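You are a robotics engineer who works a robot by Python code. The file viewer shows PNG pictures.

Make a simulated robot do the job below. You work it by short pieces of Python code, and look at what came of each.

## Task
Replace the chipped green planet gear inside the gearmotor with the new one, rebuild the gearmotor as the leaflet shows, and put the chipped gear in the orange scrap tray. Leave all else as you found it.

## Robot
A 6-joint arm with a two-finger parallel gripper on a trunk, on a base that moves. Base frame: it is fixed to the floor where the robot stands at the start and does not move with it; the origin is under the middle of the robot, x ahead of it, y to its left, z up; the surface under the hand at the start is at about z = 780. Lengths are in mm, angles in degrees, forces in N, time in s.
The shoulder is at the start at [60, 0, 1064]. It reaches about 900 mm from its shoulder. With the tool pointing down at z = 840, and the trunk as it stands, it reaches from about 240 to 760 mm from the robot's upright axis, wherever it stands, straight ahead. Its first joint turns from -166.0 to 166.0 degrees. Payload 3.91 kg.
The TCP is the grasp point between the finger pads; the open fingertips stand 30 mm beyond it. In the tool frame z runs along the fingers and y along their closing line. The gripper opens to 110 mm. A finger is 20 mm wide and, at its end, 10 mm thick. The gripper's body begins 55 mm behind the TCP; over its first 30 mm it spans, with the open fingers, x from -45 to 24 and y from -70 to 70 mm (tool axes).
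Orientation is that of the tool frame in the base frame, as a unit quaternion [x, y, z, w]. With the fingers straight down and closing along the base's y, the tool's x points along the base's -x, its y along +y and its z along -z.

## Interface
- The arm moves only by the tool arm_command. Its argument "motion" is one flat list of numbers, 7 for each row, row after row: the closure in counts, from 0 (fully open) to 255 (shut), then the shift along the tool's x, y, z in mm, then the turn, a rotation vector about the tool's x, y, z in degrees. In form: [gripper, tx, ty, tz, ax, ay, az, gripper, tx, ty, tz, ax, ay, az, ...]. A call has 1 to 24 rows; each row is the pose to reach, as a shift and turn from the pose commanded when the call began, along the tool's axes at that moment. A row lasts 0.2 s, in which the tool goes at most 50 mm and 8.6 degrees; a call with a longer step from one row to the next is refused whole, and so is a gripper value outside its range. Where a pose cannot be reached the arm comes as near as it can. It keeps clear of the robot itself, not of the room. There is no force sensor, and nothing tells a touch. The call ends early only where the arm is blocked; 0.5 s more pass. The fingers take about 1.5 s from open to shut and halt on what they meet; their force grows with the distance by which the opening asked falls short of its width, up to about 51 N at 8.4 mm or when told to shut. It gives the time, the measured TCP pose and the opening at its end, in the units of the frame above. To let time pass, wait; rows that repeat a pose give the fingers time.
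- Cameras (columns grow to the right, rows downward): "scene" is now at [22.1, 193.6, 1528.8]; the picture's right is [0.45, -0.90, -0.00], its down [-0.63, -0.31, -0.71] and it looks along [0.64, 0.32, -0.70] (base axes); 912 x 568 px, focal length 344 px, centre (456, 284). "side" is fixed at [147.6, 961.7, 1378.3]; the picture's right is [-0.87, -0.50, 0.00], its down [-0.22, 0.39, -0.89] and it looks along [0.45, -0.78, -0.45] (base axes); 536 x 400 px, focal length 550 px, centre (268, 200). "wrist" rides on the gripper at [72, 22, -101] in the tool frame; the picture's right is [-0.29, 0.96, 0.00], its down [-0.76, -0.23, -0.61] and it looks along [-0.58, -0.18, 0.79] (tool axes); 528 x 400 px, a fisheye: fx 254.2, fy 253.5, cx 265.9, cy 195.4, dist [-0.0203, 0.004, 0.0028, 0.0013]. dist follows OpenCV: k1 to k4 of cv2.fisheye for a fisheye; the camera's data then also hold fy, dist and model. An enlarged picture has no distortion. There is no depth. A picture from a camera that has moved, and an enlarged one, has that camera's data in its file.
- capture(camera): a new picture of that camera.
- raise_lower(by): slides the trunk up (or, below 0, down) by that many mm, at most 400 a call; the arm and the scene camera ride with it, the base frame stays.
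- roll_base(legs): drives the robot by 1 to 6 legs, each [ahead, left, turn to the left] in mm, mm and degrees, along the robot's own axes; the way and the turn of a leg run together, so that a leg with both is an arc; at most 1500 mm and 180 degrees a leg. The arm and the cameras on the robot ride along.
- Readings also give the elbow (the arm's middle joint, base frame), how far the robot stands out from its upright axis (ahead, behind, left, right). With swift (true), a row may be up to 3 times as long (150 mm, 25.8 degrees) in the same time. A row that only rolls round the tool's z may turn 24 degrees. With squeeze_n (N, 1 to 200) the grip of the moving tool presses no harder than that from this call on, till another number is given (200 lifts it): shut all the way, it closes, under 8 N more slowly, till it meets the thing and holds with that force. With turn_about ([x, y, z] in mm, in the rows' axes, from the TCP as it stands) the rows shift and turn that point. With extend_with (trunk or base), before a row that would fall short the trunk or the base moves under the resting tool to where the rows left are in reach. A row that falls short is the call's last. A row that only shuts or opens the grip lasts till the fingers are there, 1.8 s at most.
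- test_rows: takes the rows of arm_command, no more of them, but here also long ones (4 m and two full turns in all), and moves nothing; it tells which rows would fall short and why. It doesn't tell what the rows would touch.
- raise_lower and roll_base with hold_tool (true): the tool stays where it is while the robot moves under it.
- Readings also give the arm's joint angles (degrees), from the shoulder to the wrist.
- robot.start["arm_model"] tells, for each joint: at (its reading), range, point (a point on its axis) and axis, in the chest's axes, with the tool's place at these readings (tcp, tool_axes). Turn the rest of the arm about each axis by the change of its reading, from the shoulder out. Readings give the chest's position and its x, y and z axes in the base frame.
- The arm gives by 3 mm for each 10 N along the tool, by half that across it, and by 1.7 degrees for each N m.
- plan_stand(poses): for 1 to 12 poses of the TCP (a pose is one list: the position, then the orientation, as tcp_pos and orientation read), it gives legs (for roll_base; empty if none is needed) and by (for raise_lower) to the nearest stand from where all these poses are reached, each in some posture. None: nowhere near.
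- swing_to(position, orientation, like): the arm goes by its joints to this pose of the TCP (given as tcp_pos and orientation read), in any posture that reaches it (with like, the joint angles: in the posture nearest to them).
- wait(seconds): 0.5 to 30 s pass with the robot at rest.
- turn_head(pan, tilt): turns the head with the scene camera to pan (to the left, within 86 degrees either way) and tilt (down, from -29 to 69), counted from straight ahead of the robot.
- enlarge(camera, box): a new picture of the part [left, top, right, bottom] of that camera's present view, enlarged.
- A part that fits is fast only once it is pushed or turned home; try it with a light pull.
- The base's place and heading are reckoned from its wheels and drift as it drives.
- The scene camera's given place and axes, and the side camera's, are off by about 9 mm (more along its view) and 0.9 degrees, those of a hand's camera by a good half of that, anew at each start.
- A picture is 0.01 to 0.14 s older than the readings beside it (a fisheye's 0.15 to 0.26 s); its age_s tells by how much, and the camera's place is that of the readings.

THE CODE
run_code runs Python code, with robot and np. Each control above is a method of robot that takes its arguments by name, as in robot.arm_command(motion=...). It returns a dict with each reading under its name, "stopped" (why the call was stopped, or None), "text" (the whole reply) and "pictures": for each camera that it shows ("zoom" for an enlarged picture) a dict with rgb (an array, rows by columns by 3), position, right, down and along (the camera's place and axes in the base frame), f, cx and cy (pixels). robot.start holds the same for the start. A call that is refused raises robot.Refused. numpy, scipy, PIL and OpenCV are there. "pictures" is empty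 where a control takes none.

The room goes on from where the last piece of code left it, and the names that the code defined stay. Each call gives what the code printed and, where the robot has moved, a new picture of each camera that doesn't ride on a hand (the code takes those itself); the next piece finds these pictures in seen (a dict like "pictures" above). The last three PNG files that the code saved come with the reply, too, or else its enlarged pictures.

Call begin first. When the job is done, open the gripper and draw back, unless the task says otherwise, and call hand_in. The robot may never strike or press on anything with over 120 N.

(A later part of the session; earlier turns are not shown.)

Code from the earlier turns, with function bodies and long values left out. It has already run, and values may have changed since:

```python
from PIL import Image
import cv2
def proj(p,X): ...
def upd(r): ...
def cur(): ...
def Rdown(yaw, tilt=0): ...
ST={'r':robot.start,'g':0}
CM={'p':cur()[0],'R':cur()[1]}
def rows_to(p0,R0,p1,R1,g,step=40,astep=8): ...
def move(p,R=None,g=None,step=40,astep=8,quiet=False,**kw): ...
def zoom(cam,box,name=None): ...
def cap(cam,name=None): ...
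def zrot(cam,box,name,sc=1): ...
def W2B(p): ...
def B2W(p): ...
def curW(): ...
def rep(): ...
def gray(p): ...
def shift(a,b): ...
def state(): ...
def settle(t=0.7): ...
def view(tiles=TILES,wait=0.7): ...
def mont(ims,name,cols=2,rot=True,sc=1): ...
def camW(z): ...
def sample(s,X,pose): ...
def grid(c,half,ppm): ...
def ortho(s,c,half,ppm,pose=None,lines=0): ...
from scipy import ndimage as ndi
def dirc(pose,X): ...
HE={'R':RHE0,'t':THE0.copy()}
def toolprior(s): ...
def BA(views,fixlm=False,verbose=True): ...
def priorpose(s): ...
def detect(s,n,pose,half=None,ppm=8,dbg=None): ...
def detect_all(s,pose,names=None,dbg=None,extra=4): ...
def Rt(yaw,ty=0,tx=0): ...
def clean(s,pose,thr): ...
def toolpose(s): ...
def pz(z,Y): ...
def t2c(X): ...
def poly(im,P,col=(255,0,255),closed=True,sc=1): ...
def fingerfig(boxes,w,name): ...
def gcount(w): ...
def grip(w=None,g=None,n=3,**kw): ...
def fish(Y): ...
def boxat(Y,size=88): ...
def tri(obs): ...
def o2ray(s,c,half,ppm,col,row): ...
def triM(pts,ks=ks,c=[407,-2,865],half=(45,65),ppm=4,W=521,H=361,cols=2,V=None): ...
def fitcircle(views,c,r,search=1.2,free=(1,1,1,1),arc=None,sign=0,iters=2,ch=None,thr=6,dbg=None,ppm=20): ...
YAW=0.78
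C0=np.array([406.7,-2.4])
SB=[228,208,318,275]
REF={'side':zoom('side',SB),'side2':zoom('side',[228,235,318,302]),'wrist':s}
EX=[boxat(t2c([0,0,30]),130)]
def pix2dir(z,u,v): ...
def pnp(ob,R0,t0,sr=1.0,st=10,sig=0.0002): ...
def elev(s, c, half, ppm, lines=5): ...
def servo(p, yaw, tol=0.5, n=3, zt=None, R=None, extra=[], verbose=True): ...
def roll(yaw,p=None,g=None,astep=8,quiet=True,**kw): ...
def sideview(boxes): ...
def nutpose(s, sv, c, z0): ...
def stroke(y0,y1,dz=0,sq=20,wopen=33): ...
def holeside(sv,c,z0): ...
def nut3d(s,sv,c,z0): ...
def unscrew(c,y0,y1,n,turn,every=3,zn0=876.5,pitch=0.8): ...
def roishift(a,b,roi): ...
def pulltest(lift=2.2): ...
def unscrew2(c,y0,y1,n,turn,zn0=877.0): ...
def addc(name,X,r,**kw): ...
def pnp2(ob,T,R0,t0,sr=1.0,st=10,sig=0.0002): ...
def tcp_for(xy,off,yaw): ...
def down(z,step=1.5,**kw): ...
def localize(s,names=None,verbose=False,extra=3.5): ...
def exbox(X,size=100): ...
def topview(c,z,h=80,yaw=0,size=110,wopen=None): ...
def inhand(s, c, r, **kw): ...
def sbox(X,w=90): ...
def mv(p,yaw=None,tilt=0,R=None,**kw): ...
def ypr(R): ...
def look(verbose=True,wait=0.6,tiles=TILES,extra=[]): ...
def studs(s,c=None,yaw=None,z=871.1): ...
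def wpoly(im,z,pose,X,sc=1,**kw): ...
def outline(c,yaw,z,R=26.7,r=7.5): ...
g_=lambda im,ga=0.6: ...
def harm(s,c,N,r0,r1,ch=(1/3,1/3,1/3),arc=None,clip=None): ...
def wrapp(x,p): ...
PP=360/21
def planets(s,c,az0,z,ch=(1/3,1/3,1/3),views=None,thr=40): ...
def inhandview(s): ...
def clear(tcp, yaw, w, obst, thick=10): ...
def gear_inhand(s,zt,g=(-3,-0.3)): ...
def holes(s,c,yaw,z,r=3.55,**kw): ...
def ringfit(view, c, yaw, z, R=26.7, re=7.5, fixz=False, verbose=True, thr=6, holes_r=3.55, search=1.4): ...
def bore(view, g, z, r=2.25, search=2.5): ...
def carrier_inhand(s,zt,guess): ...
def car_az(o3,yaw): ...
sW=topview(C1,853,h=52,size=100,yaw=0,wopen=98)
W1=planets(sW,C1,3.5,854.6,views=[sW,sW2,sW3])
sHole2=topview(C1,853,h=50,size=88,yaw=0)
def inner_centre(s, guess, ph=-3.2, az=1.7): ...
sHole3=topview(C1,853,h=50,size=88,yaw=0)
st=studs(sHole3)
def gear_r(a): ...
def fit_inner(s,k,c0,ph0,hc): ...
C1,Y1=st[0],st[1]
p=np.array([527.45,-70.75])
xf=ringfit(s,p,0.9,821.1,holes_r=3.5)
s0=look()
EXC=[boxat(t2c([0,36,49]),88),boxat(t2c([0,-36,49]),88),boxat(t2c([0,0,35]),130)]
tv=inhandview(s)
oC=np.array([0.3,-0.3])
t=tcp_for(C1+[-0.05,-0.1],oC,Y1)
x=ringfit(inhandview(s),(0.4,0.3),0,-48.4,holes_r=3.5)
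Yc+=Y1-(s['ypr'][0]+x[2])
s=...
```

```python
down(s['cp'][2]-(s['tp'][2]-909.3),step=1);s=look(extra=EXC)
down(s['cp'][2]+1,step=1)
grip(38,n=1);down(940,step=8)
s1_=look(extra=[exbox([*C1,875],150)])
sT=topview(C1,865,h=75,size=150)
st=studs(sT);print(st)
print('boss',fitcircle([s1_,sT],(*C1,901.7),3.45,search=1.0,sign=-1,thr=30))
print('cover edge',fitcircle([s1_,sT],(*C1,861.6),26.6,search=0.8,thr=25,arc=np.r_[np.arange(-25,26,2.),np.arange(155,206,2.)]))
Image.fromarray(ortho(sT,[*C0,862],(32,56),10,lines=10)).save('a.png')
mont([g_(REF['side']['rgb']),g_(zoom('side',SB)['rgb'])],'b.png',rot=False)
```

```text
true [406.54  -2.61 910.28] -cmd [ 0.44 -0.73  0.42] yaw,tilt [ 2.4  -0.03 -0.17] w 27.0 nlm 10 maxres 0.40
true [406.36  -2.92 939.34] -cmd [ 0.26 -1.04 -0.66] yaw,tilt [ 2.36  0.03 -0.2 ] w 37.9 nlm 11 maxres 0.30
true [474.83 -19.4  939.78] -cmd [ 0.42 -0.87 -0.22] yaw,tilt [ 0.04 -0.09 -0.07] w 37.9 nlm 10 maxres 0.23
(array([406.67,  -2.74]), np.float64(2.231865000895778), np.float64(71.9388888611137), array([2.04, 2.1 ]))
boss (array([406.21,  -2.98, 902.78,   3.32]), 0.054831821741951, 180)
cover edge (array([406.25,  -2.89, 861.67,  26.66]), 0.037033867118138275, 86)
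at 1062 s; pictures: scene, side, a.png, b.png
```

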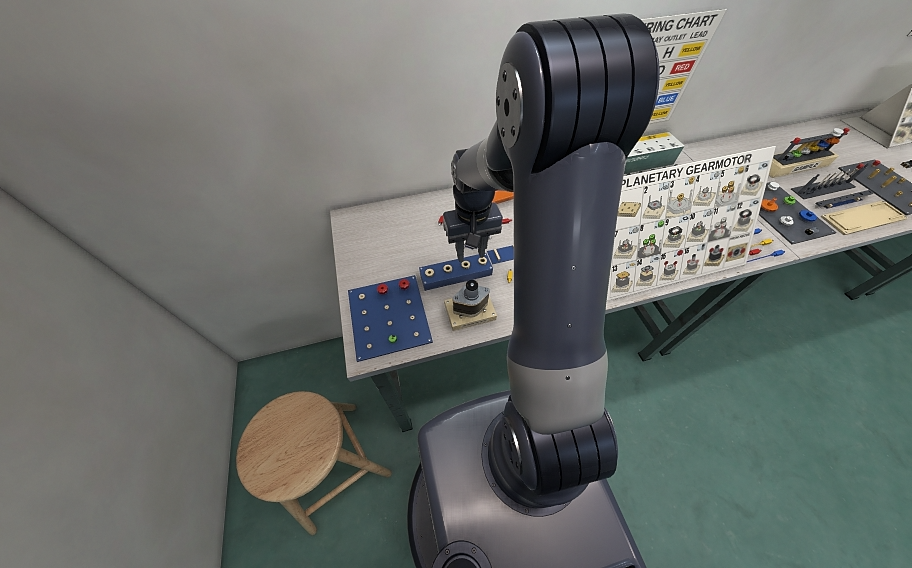

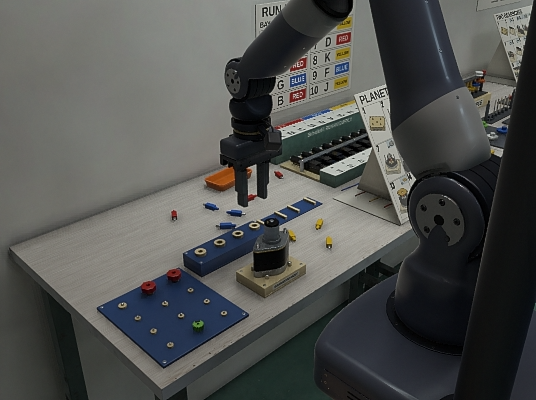

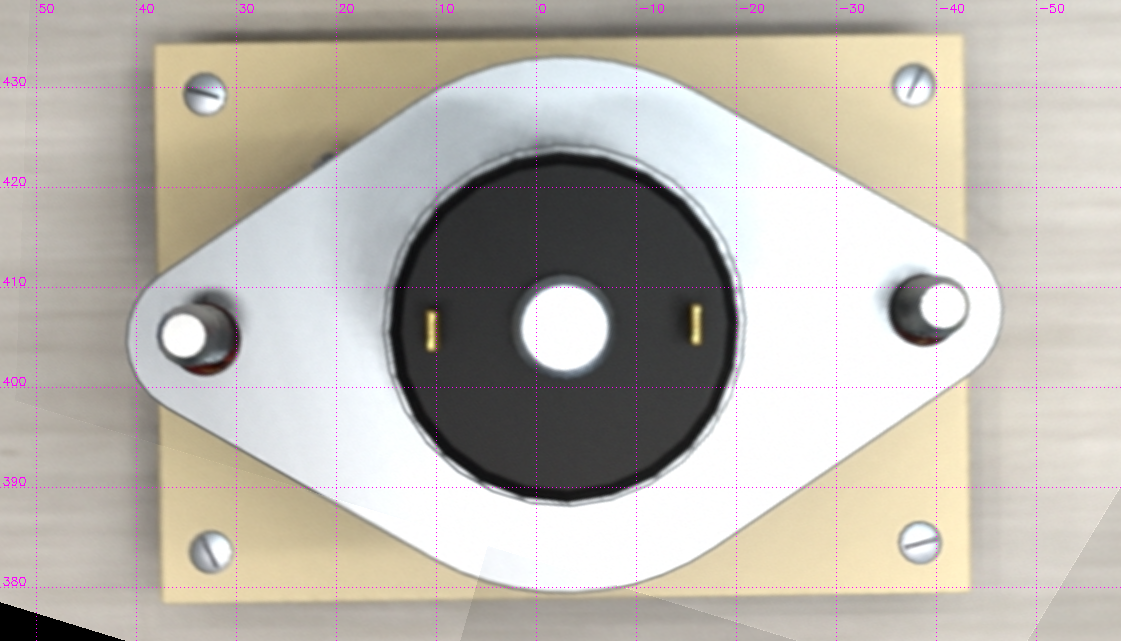

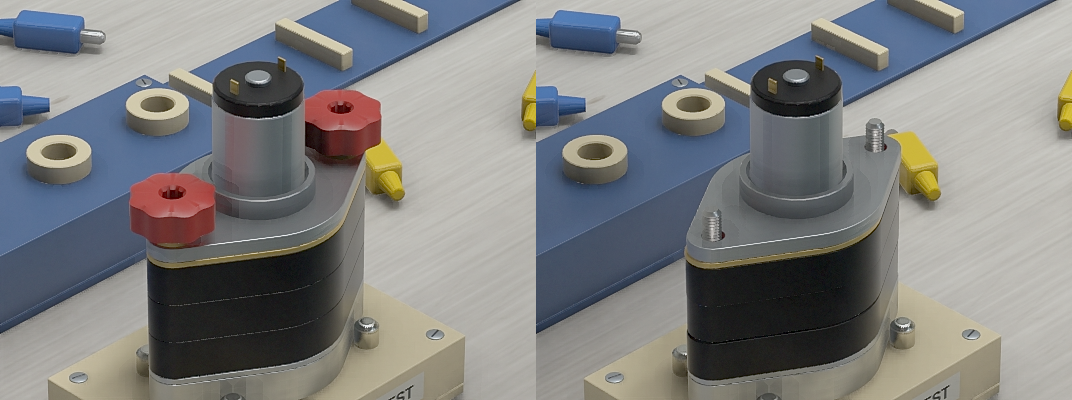

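```python
print(B2W(CM['p']),C1,Y1,HE['t'],EX,SB)
mv([490,139,940],0,quiet=True)
s=topview((517.75,139.5),804.6,h=75,wopen=40)
a=nutpose(s,None,(517.75,139.5),804.6);print(a)
mont([s['z'][-1]['rgb'],cv2.resize(cap('wrist')['rgb'],None,fx=1,fy=1)],'a.png')
```

```text
[474.41 -18.53 940.  ] [406.71  -2.68] 2.1319671486496627 [ 67.71  15.85 -93.72] [[211, 93, 341, 223]] [228, 208, 318, 275]
true [584.81 121.29 878.22] -cmd [-0.65 -2.36 -1.38] yaw,tilt [ 0.03  0.01 -0.13] w 40.1 nlm 5 maxres 0.06
(array([517.75, 139.75, 804.6 ,   4.15]), 0.005258279576694669, 90)
at 1065 s; pictures: scene, side, a.png
```

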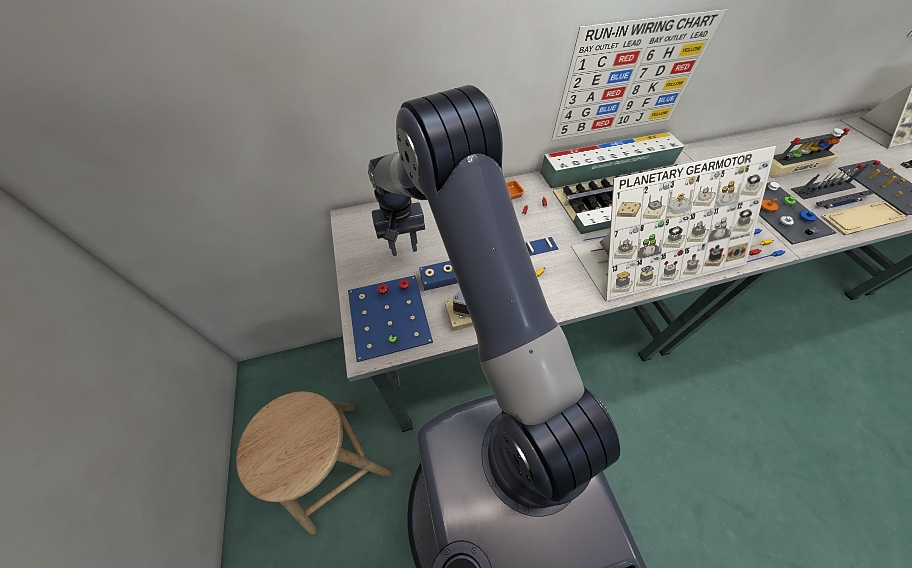

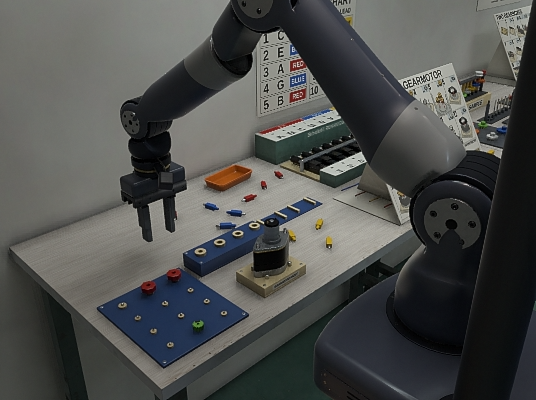

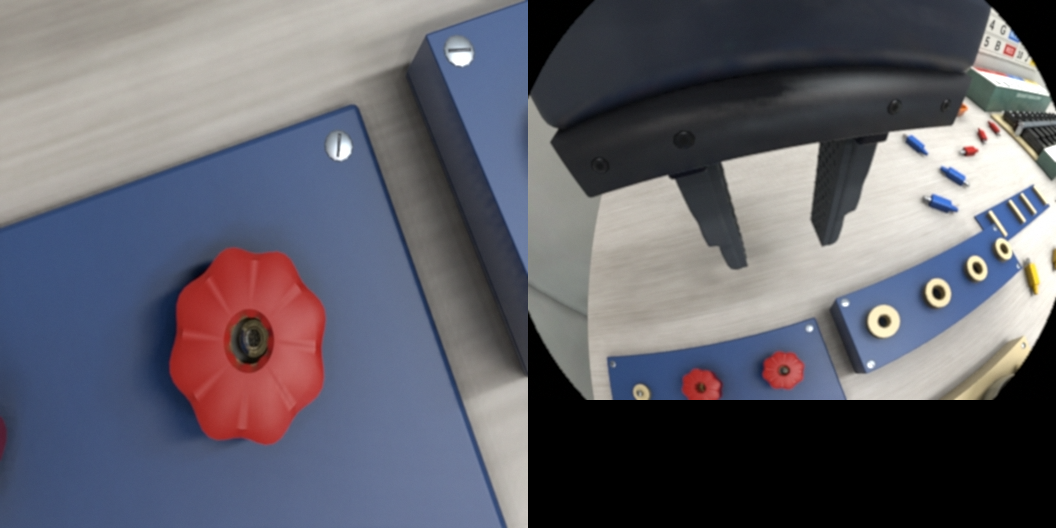

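```python
def lobes(s,c,z):
    a=np.radians(np.arange(0,360,1.));rr=np.arange(9,16,0.05)
    X=np.stack([c[0]+np.outer(np.cos(a),rr),c[1]+np.outer(np.sin(a),rr),np.full((len(a),len(rr)),z)],-1)
    im=sample(s,X,s['pose']).astype(float);m=(im[...,0]>1.6*im[...,1]+10)
    r=9+0.05*m.sum(1);F=(r*np.exp(-8j*a)).mean()
    return np.degrees(-np.angle(F))/8,r.mean(),2*abs(F)
print(lobes(s,a[0],801))
im1=ortho(s,[*a[0][:2],802],20,10,lines=5)
N1=a[0][:2].copy()
mv([*(tcp_for(N1,(0.5,-0.3),0)+[0.6,2.3]),860],0,quiet=True)
s=servo([*tcp_for(N1,(0.5,-0.3),0),845],0,tol=0.5,zt=1,extra=EX)
mont([im1,s['z'][-1]['rgb'][::-1,::-1]],'a.png',rot=False)
```

```text
(np.float64(0.9618219959525507), np.float64(13.028611111111111), np.float64(0.620789069192865))
true [518.85 142.19 857.74] -cmd [ 0.   -0.16 -2.26] yaw,tilt [-0.01  0.03 -0.06] w 40.1 nlm 8 maxres 0.20
true [518.85 140.36 847.42] -cmd [ 0.52 -0.17 -1.76] yaw,tilt [-0.01  0.08 -0.07] w 40.1 nlm 8 maxres 0.20
true [518.06 139.37 845.6 ] -cmd [ 0.24 -0.89 -1.52] yaw,tilt [-0.01  0.03 -0.07] w 40.1 nlm 8 maxres 0.22
true [517.96 140.29 845.96] -cmd [ 0.14 -0.55 -1.15] yaw,tilt [-0.02  0.08 -0.07] w 40.1 nlm 8 maxres 0.24
at 1070 s; pictures: scene, side, a.png
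```

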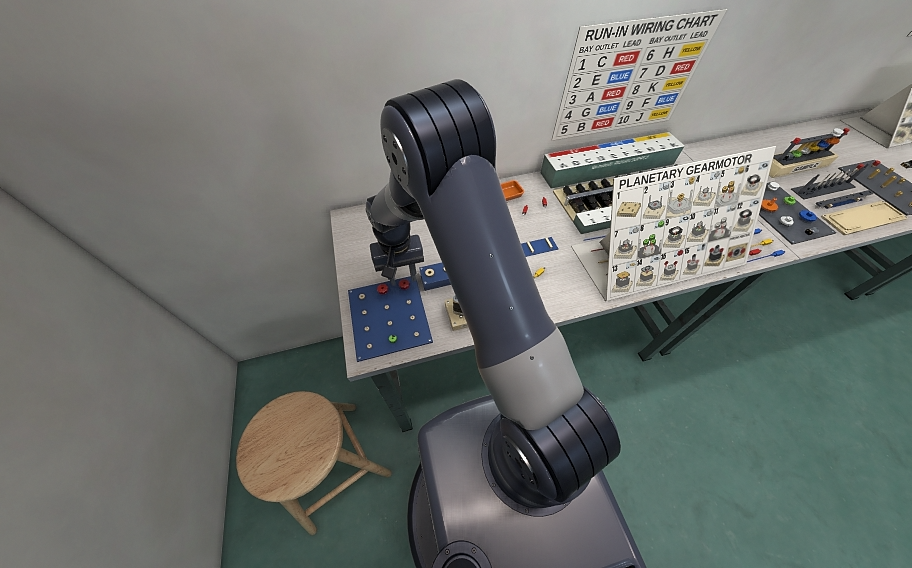

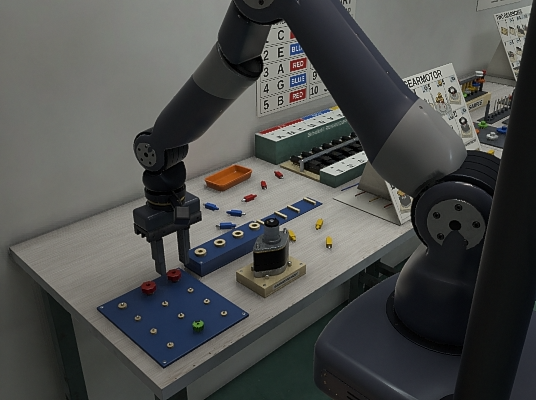

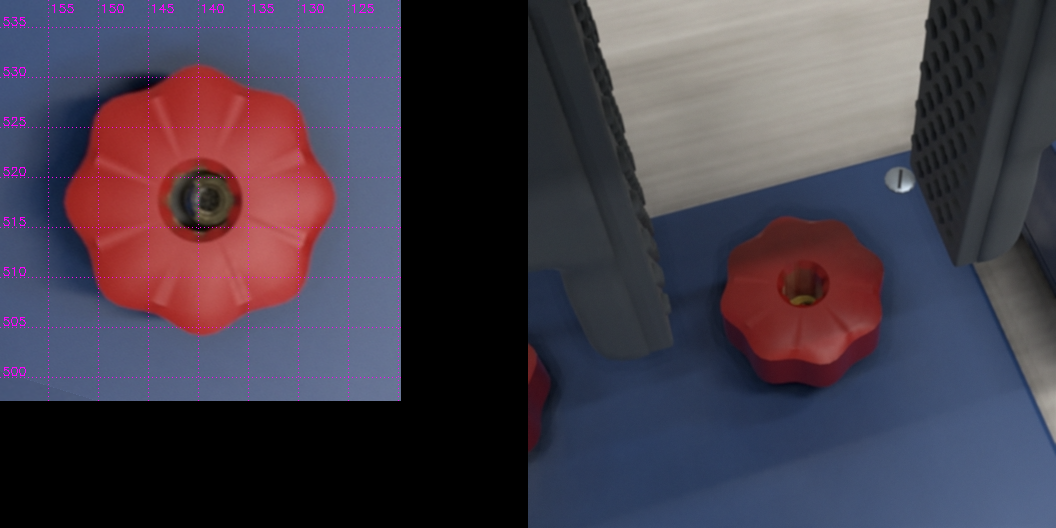

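```python
down(826.1+1.2,step=5)
s=look(extra=EX)
e=np.array([*tcp_for(N1,(0.5,-0.3),0),826.1])-s['tp'];print(e)
if np.abs(e).max()>0.7:
    s=servo([*tcp_for(N1,(0.5,-0.3),0),826.1],0,tol=0.6,zt=0.6,n=2,extra=EX)
w=grip(g=255,n=2,squeeze_n=20);print(w)
s2=look(extra=EX)
mont([s['z'][-1]['rgb'],s2['z'][-1]['rgb']],'a.png')
```

```text
true [517.64 139.86 827.07] -cmd [-0.19 -0.98 -0.23] yaw,tilt [-0.    0.15 -0.12] w 40.1 nlm 7 maxres 0.22
[ 0.61  0.19 -0.97]
true [517.67 139.86 827.1 ] -cmd [-0.16 -0.98 -0.2 ] yaw,tilt [-0.01  0.15 -0.11] w 40.1 nlm 7 maxres 0.22
true [518.19 139.47 826.15] -cmd [-0.13 -1.37 -0.29] yaw,tilt [-0.03  0.17 -0.03] w 40.1 nlm 8 maxres 0.40
24.7
true [518.27 139.76 826.42] -cmd [-0.05 -1.08 -0.03] yaw,tilt [ 0.   -0.06  0.03] w 24.7 nlm 7 maxres 0.22
at 1076 s; pictures: scene, side, a.png
```

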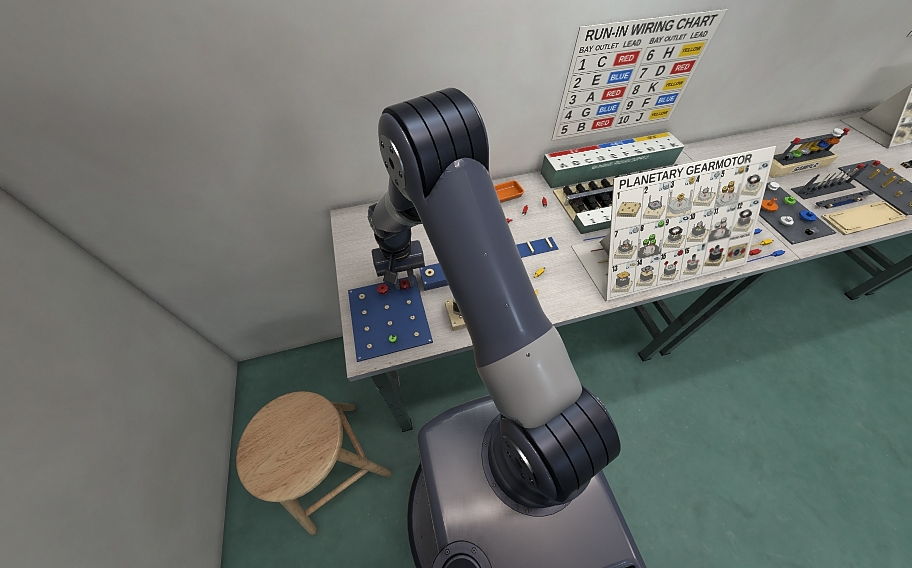

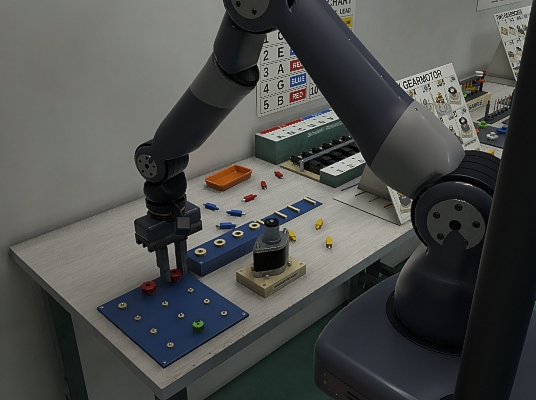

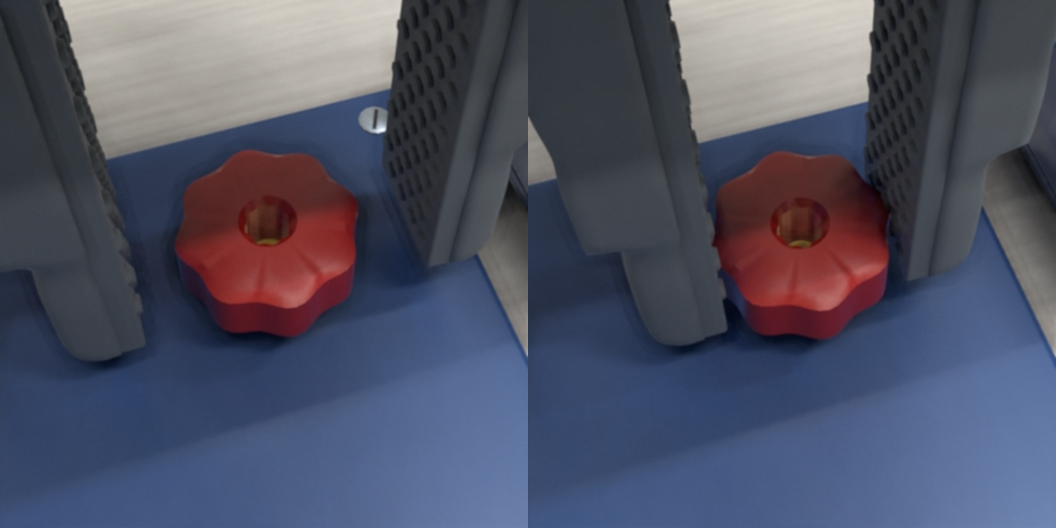

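```python
down(832,step=2);down(850,step=6)
s=look(extra=EX)
def nut_inhand(s,z=21.8):
    a=inhand(s,(0.5,-0.3,z),4.15,search=1.5,sign=1,ch=(1,0,0),thr=8,free=(1,1,0,0),iters=3)
    b=inhand(s,a[0][:3],4.15,search=0.8,sign=1,ch=(1,0,0),thr=8,free=(1,1,1,0),iters=3)
    return a,b
zr=826.42-804.6
print(nut_inhand(s,zr))
print(nut_inhand(s2,zr))
sA=s
down(955,step=30)
s=topview(C1,871.1,h=85,size=170)
print(studs(s))
mont([sA['z'][-1]['rgb'],s['z'][-1]['rgb']],'a.png')
```

```text
true [518.87 140.25 850.11] -cmd [ 0.55 -0.59  0.11] yaw,tilt [ 0.02 -0.14  0.03] w 24.7 nlm 7 maxres 0.22
((array([ 0.71, -0.47, 21.82,  4.15]), 0.03645564539230994, 90), (array([ 1.13, -0.36, 21.09,  4.15]), 0.005955756915260846, 90))
((array([ 0.72, -0.45, 21.82,  4.15]), 0.04600256035796724, 90), (array([ 1.33, -0.31, 20.77,  4.15]), 0.004461815710059991, 90))
true [474.78 -20.41 957.98] -cmd [ 0.36 -1.88  1.88] yaw,tilt [ 0.06 -0.06  0.06] w 24.7 nlm 10 maxres 0.22
(array([406.64,  -2.7 ]), np.float64(2.2367014509860392), np.float64(71.93097898755134), array([2.05, 2.11]))
at 1082 s; pictures: scene, side, a.png
```

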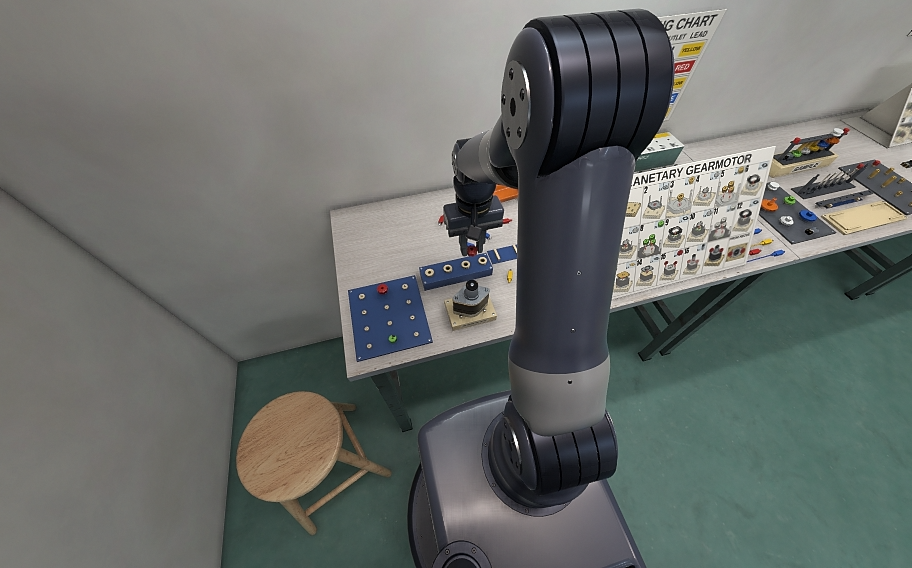

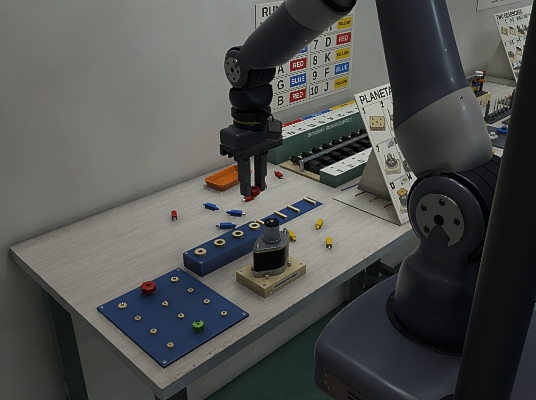

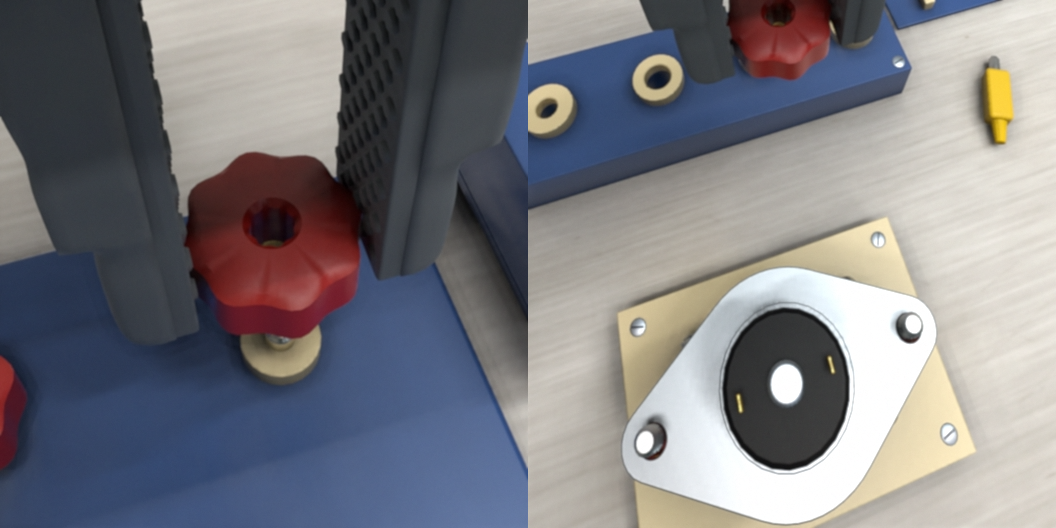

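```python
cc,yy,_,_=studs(s);e=np.array([-np.sin(np.radians(yy)),np.cos(np.radians(yy))])
SL=cc+36*e;SR=cc-36*e;print(SL,SR)
OFFN=(0.8,-0.45,21.7)
t=tcp_for(SL,OFFN,-56)
mv([*t,956],-56,quiet=True)
mv([*t,920],-56,step=15,quiet=True)
s=look(extra=EX)
mv(s['cp']+np.array([*t,911.5])-s['tp'],-56,step=4,quiet=True)
s=servo([*t,911],-56,tol=0.3,zt=0.8,n=4,extra=EX)
print(t,nut_inhand(s,21.7))
sv=sideview([SB])
mont([s['z'][-1]['rgb'][::-1,::-1],g_(sv['z'][0]['rgb'])],'a.png',rot=False)
```

```text
[405.23  33.27] [408.04 -38.67]
true [406.92  31.2  920.77] -cmd [ 0.87 -1.66  0.77] yaw,tilt [-55.98  -0.07  -0.17] w 24.7 nlm 7 maxres 0.14
true [404.86  33.5  911.42] -cmd [-0.33 -1.02  0.68] yaw,tilt [-55.96  -0.04  -0.14] w 24.7 nlm 7 maxres 0.23
true [406.17  32.37 911.78] -cmd [-0.03 -1.6   1.05] yaw,tilt [-55.98  -0.02  -0.15] w 24.7 nlm 6 maxres 0.14
true [406.77  32.88 910.36] -cmd [ 0.57 -1.51  0.29] yaw,tilt [-55.97  -0.04  -0.12] w 24.7 nlm 7 maxres 0.14
true [406.04  33.51 911.24] -cmd [ 0.45 -0.88  0.63] yaw,tilt [-55.97  -0.04  -0.1 ] w 24.7 nlm 8 maxres 0.20
true [405.98  33.34 910.91] -cmd [ 0.4 -0.5  0.3] yaw,tilt [-55.98  -0.04  -0.09] w 24.7 nlm 7 maxres 0.19
[406.05  32.86] ((array([ 0.76, -0.43, 21.7 ,  4.15]), 0.002151927575892554, 90), (array([ 1.06, -0.36, 21.19,  4.15]), 0.002047205361586979, 90))
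at 1092 s; pictures: scene, side, a.png
```

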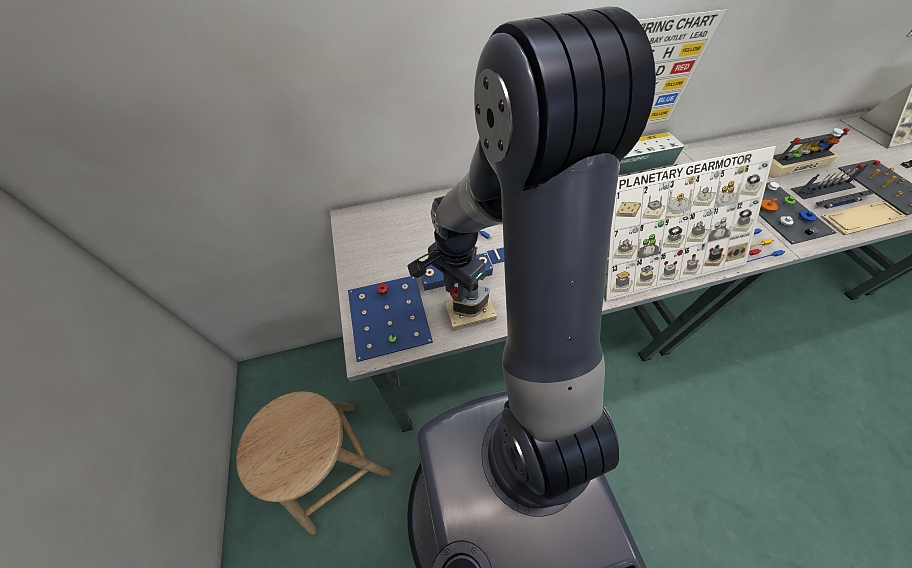

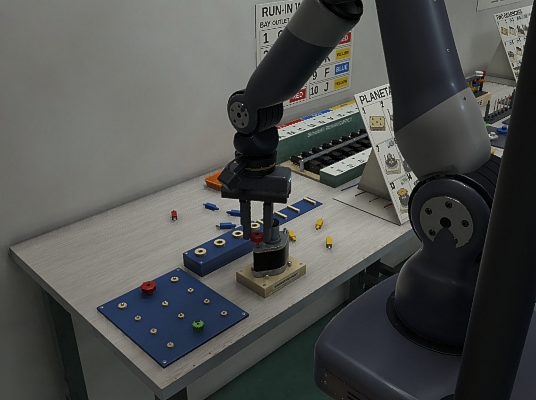

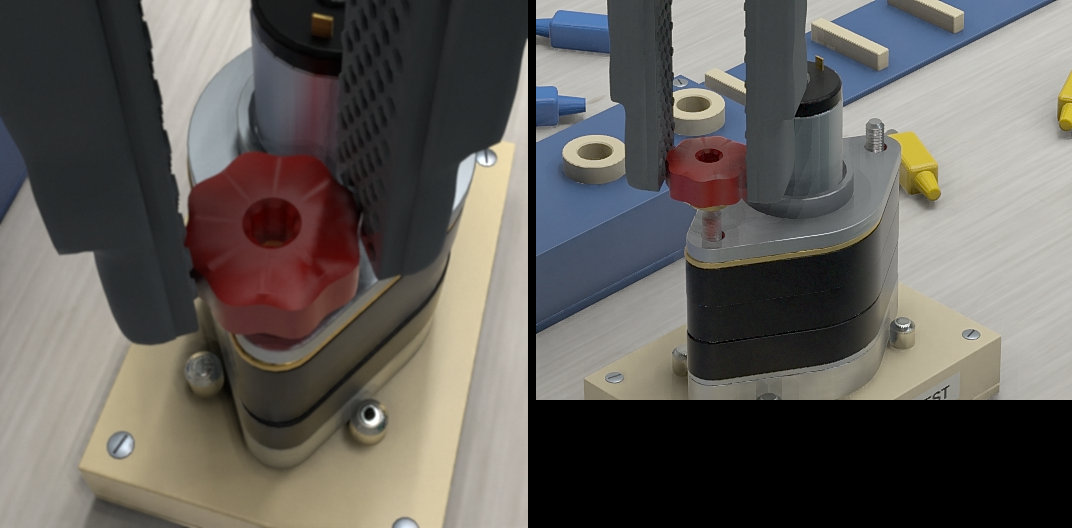

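```python
c=B2W(CM['p']);mv([c[0],c[1]-0.3,c[2]-2.5],-56,step=1.5,quiet=True)
s=look(extra=EX);print(t-s['tp'][:2],nut_inhand(s,21.7)[0])
ims=[]
for i in range(2):
    c=B2W(CM['p']);down(c[2]-2.2,step=1.1)
    s=look(extra=EX);n_=nut_inhand(s,21.7)[0];print(t-s['tp'][:2],n_)
    if np.hypot(n_[0][0]-0.76,n_[0][1]+0.43)>0.5 or (s['tp']-s['cp'])[2]>1.6:break
sv=sideview([SB])
mont([s['z'][-1]['rgb'][::-1,::-1],g_(sv['z'][0]['rgb'])],'a.png',rot=False)
```

```text
true [405.85  33.49 907.77] -cmd [ 0.27 -0.05 -0.34] yaw,tilt [-55.97  -0.03  -0.1 ] w 24.7 nlm 8 maxres 0.18
[ 0.2  -0.63] (array([ 0.76, -0.42, 21.7 ,  4.15]), 0.005624678511090053, 90)
true [405.51  32.55 906.19] -cmd [-0.07 -0.99  0.28] yaw,tilt [-55.98  -0.05  -0.11] w 24.7 nlm 7 maxres 0.16
[0.54 0.31] (array([ 0.76, -0.43, 21.7 ,  4.15]), 0.0016937062441417794, 90)
true [406.42  32.89 904.17] -cmd [ 0.83 -0.65  0.46] yaw,tilt [-55.98  -0.05  -0.15] w 24.7 nlm 6 maxres 0.09
[-0.37 -0.03] (array([ 0.76, -0.43, 21.7 ,  4.15]), 0.004418009303442716, 90)
at 1096 s; pictures: scene, side, a.png
```

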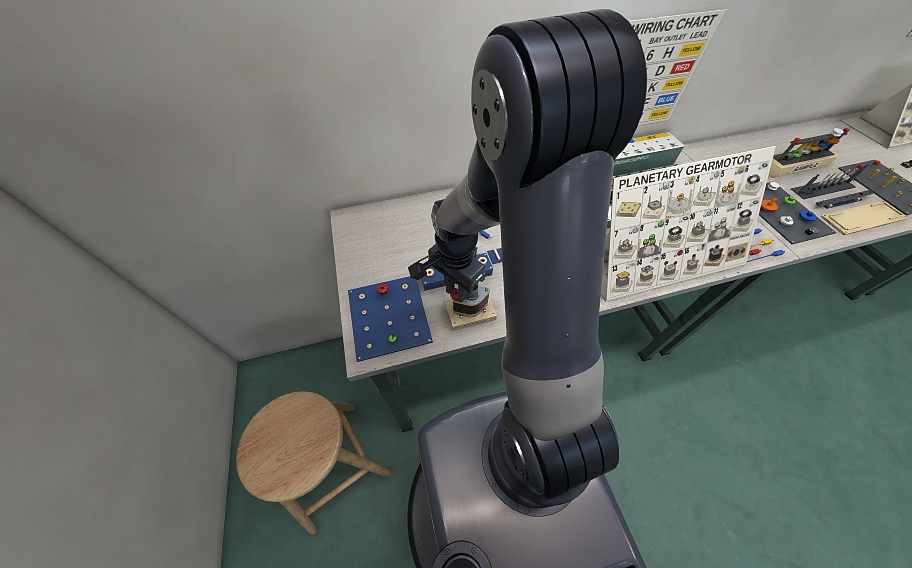

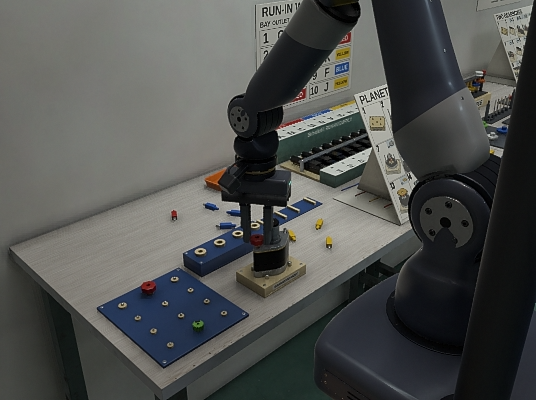

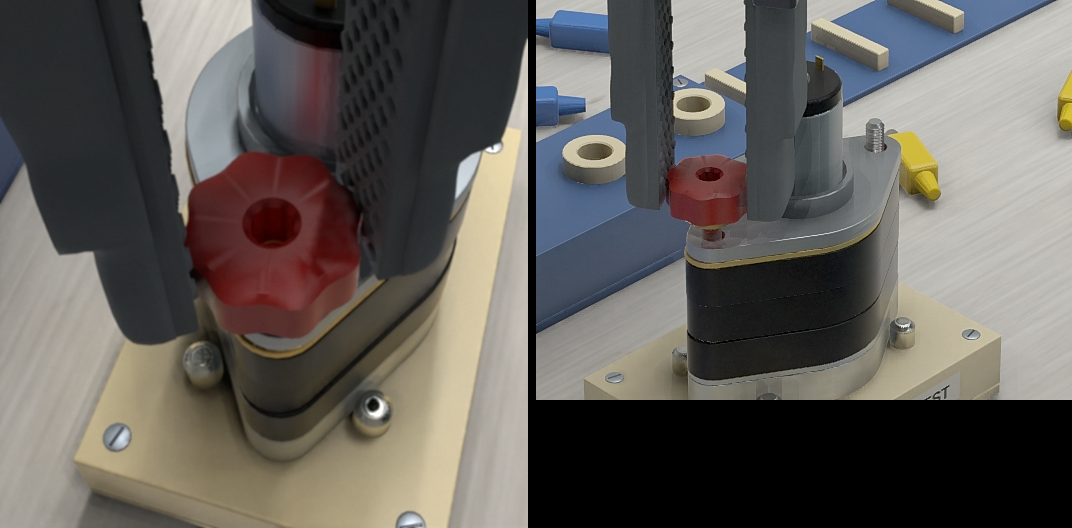

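```python
c=B2W(CM['p']);print(c)
down(902.0,step=0.9)
s=look(extra=EX);print(t-s['tp'][:2],nut_inhand(s,21.7)[0])
down(900.7,step=0.7)
s=look(extra=EX);print(t-s['tp'][:2],nut_inhand(s,21.7)[0])
sv=sideview([SB]);print(nut3d(s,sv,SL,880.6))
mont([s['z'][-1]['rgb'][::-1,::-1],g_(sv['z'][0]['rgb'])],'a.png',rot=False)
```

```text
[405.59  33.54 903.71]
true [406.23  32.99 901.75] -cmd [ 0.65 -0.55 -0.25] yaw,tilt [-55.99  -0.07  -0.08] w 24.7 nlm 6 maxres 0.12
[-0.18 -0.13] (array([ 0.76, -0.44, 21.7 ,  4.15]), 0.04217675363456985, 90)
true [406.16  32.91 901.74] -cmd [ 0.57 -0.62  1.04] yaw,tilt [-55.98  -0.03  -0.15] w 24.7 nlm 6 maxres 0.14
[-0.11 -0.05] (array([ 0.76, -0.42, 21.7 ,  4.15]), 0.002579375051874333, 90)
(array([405.34,  33.57, 880.52]), 47.0078125)
at 1099 s; pictures: scene, side, a.png
```

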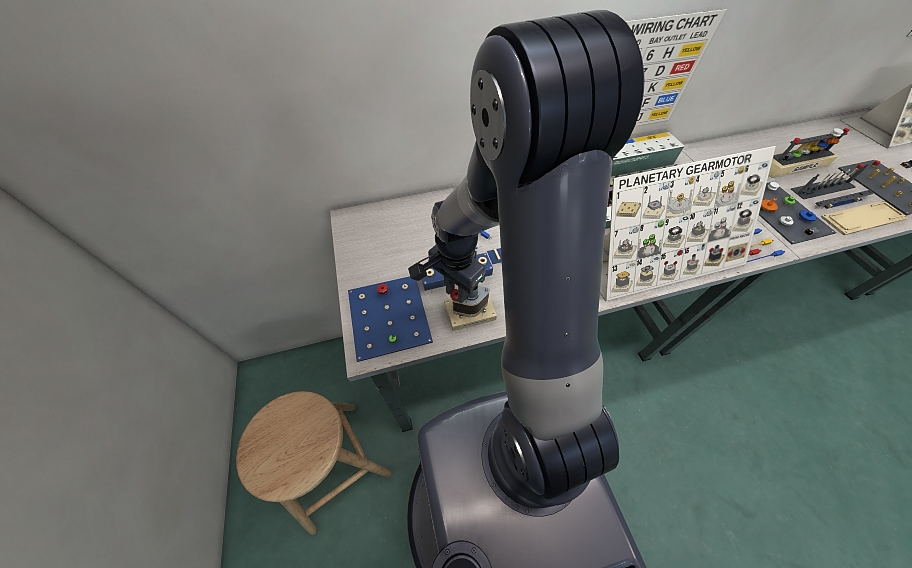

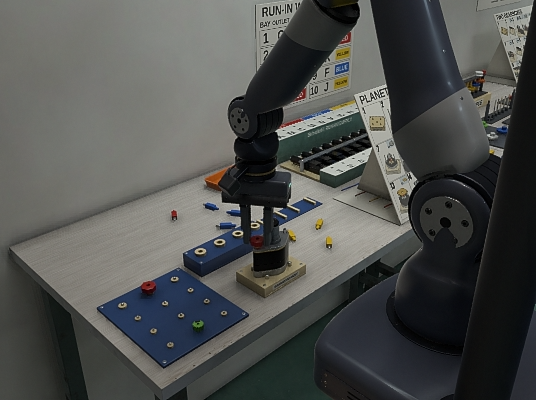

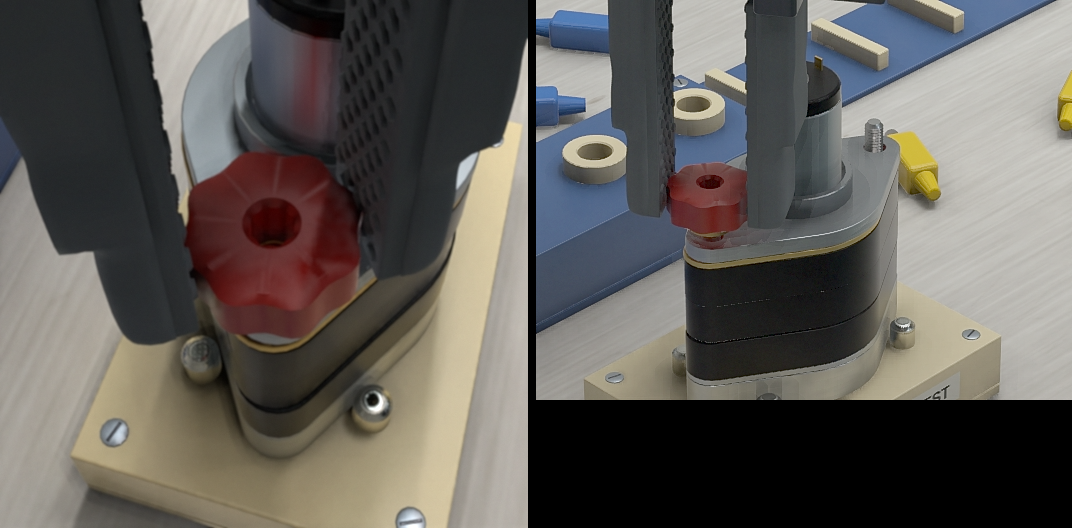

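```python
c=B2W(CM['p']);d=tcp_for(SL,OFFN,-123.5)-tcp_for(SL,OFFN,-56);print(d)
roll(-123.5,[c[0]+d[0],c[1]+d[1],c[2]-0.2],astep=6)
s=look(extra=EX);print(nut_inhand(s,21.7)[0])
sv=sideview([SB]);print(nut3d(s,sv,SL,880.4))
grip(33,n=2)
s3=look(extra=EX);sv3=sideview([SB]);print(nut3d(s3,sv3,SL,880.4))
mont([s['z'][-1]['rgb'][::-1,::-1],g_(sv['z'][0]['rgb']),s3['z'][-1]['rgb'][::-1,::-1],g_(sv3['z'][0]['rgb'])],'a.png',rot=False)
```

```text
[-0.89 -0.5 ]
true [404.98  32.67 901.49] -cmd [ 0.28 -0.36  0.99] yaw,tilt [-123.7    -0.04   -0.07] w 24.7 nlm 7 maxres 0.15
(array([ 0.74, -0.44, 21.7 ,  4.15]), 0.04772401405071314, 86)
(array([404.44,  32.18, 880.39]), 110.8671875)
true [405.2   32.18 900.2 ] -cmd [ 0.5  -0.85 -0.3 ] yaw,tilt [-123.69   -0.06   -0.07] w 33.0 nlm 5 maxres 0.19
None
at 1103 s; pictures: scene, side, a.png
```

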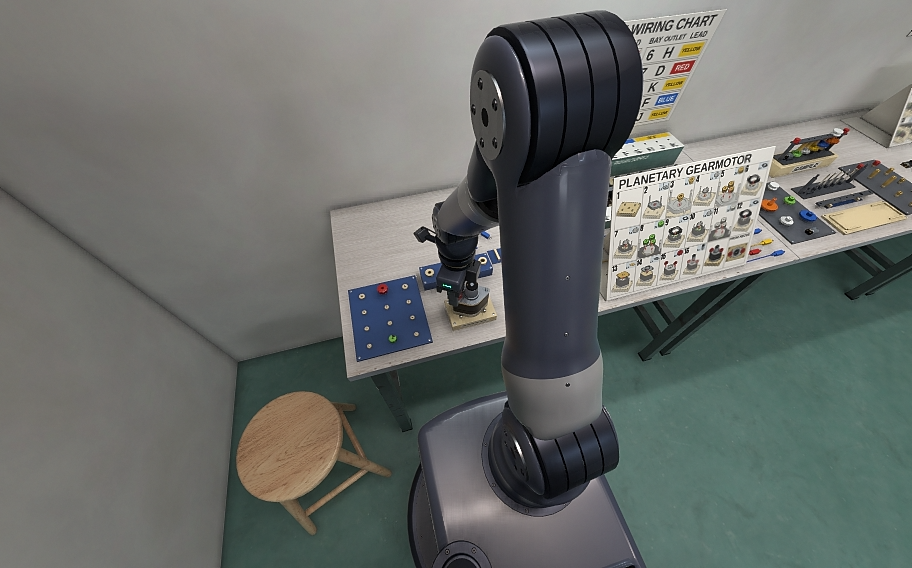

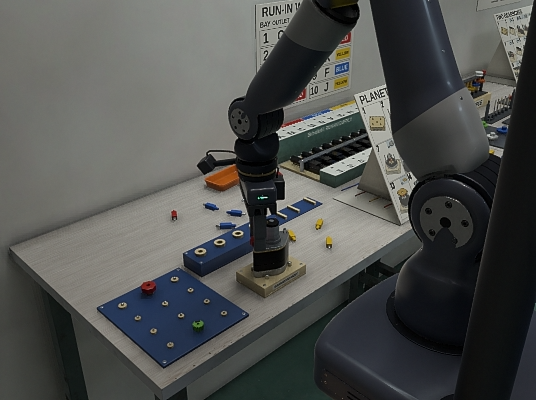

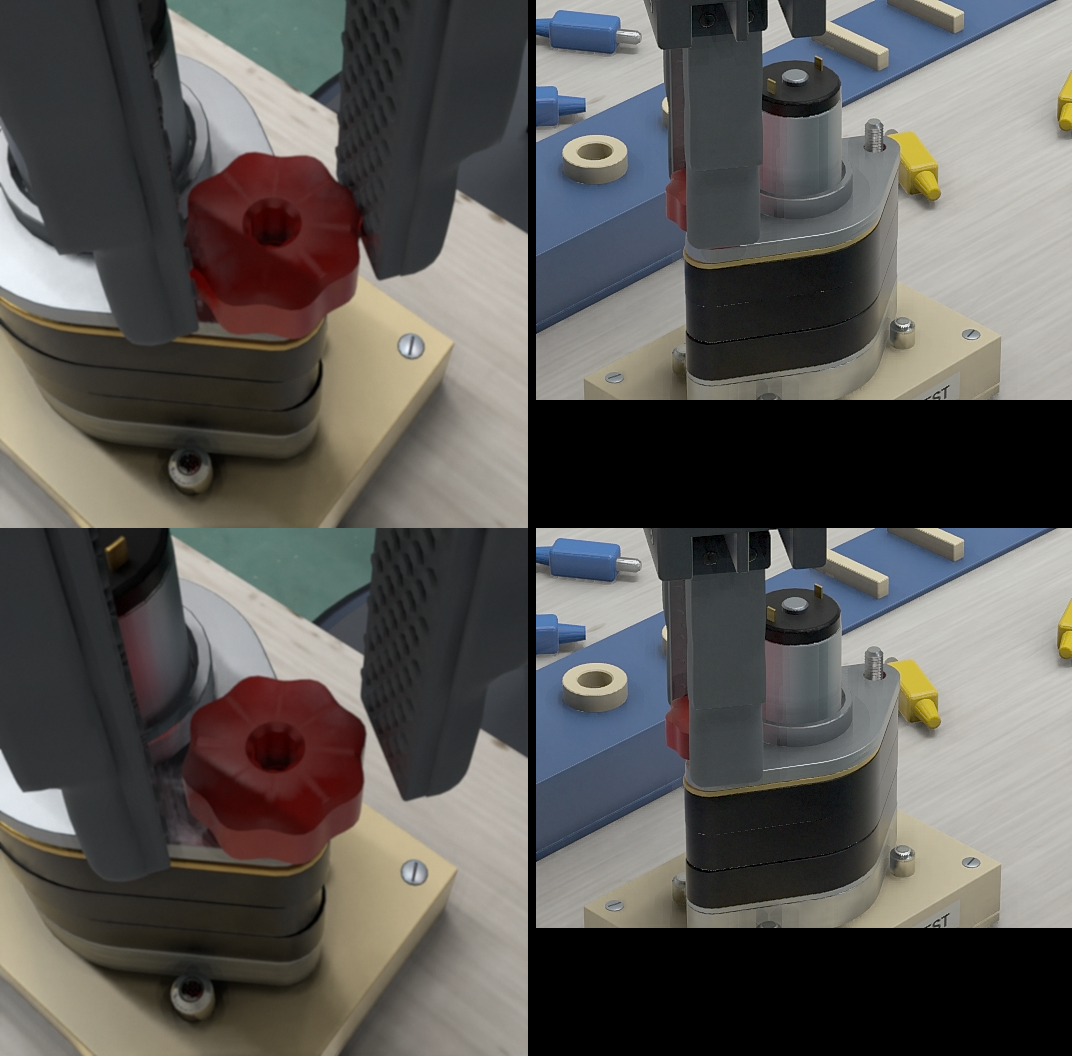

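```python
def measure_nut(c,z0):
    s=look(verbose=False,extra=EX);sv=sideview([SB]);m=nut3d(s,sv,c,z0)
    try: lb=lobes(s,m[0][:2],m[0][2]-2.5)[0]
    except Exception: lb=None
    return s,sv,m,lb
def tighten(c,y0,y1,n,turn,zs=880.55,sq=20,push=0.5,every=2,zoff=21.0):
    out=[]
    for i in range(n):
        grip(33,n=1)
        p=B2W(CM['p']);z0=max(876.5,zs-turn/360);p[2]=z0+zoff;roll(y0,p,astep=12)
        if i%every==0:
            s,sv,m,lb=measure_nut(c,z0);out.append((s,sv))
            print('turn',turn,'exp %.2f'%z0,m,'lobe',lb,'tool',s['tp'],s['tp']-s['cp'])
            if m is None or abs(m[0][2]-z0)>0.9:print('check');break
        w=grip(g=255,n=1,squeeze_n=sq)
        p=B2W(CM['p'])+[0,0,-push-abs(y1-y0)/360];roll(y1,p,astep=7);turn+=abs(y1-y0)
        print('  w',w,ST['r']['gripper_width'],'yaw',ypr(curW()[1]))
    return turn,out
c=B2W(CM['p']);mv([c[0]+0.4,c[1]+0.8,c[2]+0.5],-123.5,quiet=True)
turnL,out=tighten(SL,-56,-123.5,5,67.5)
s,sv=out[-1]
mont([s['z'][-1]['rgb'][::-1,::-1],g_(sv['z'][0]['rgb'])],'a.png',rot=False)
```

```text
turn 67.5 exp 880.36 (array([405.43,  33.51, 880.35]), 48.7421875) lobe 12.578031472397189 tool [405.55  33.26 900.82] [ 0.45 -0.58 -0.54]
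  w 25.0 25.0 yaw [-123.45   -0.16    0.02]
  w 24.8 24.8 yaw [-123.7    0.     0. ]
turn 202.5 exp 879.99 (array([405.35,  33.04, 879.88]), 47.7734375) lobe 12.444109745020324 tool [405.86  33.21 901.26] [ 0.76 -0.62  0.27]
  w 25.2 25.2 yaw [-123.49   -0.07    0.09]
  w 24.9 24.8 yaw [-123.6     0.09    0.07]
turn 337.5 exp 879.61 (array([405.14,  33.  , 879.62]), 47.4140625) lobe 11.10803012705168 tool [405.82  33.4  899.86] [ 0.72 -0.43 -0.75]
  w 25.3 25.3 yaw [-123.34   -0.09   -0.07]
at 1132 s; pictures: scene, side, a.png
```

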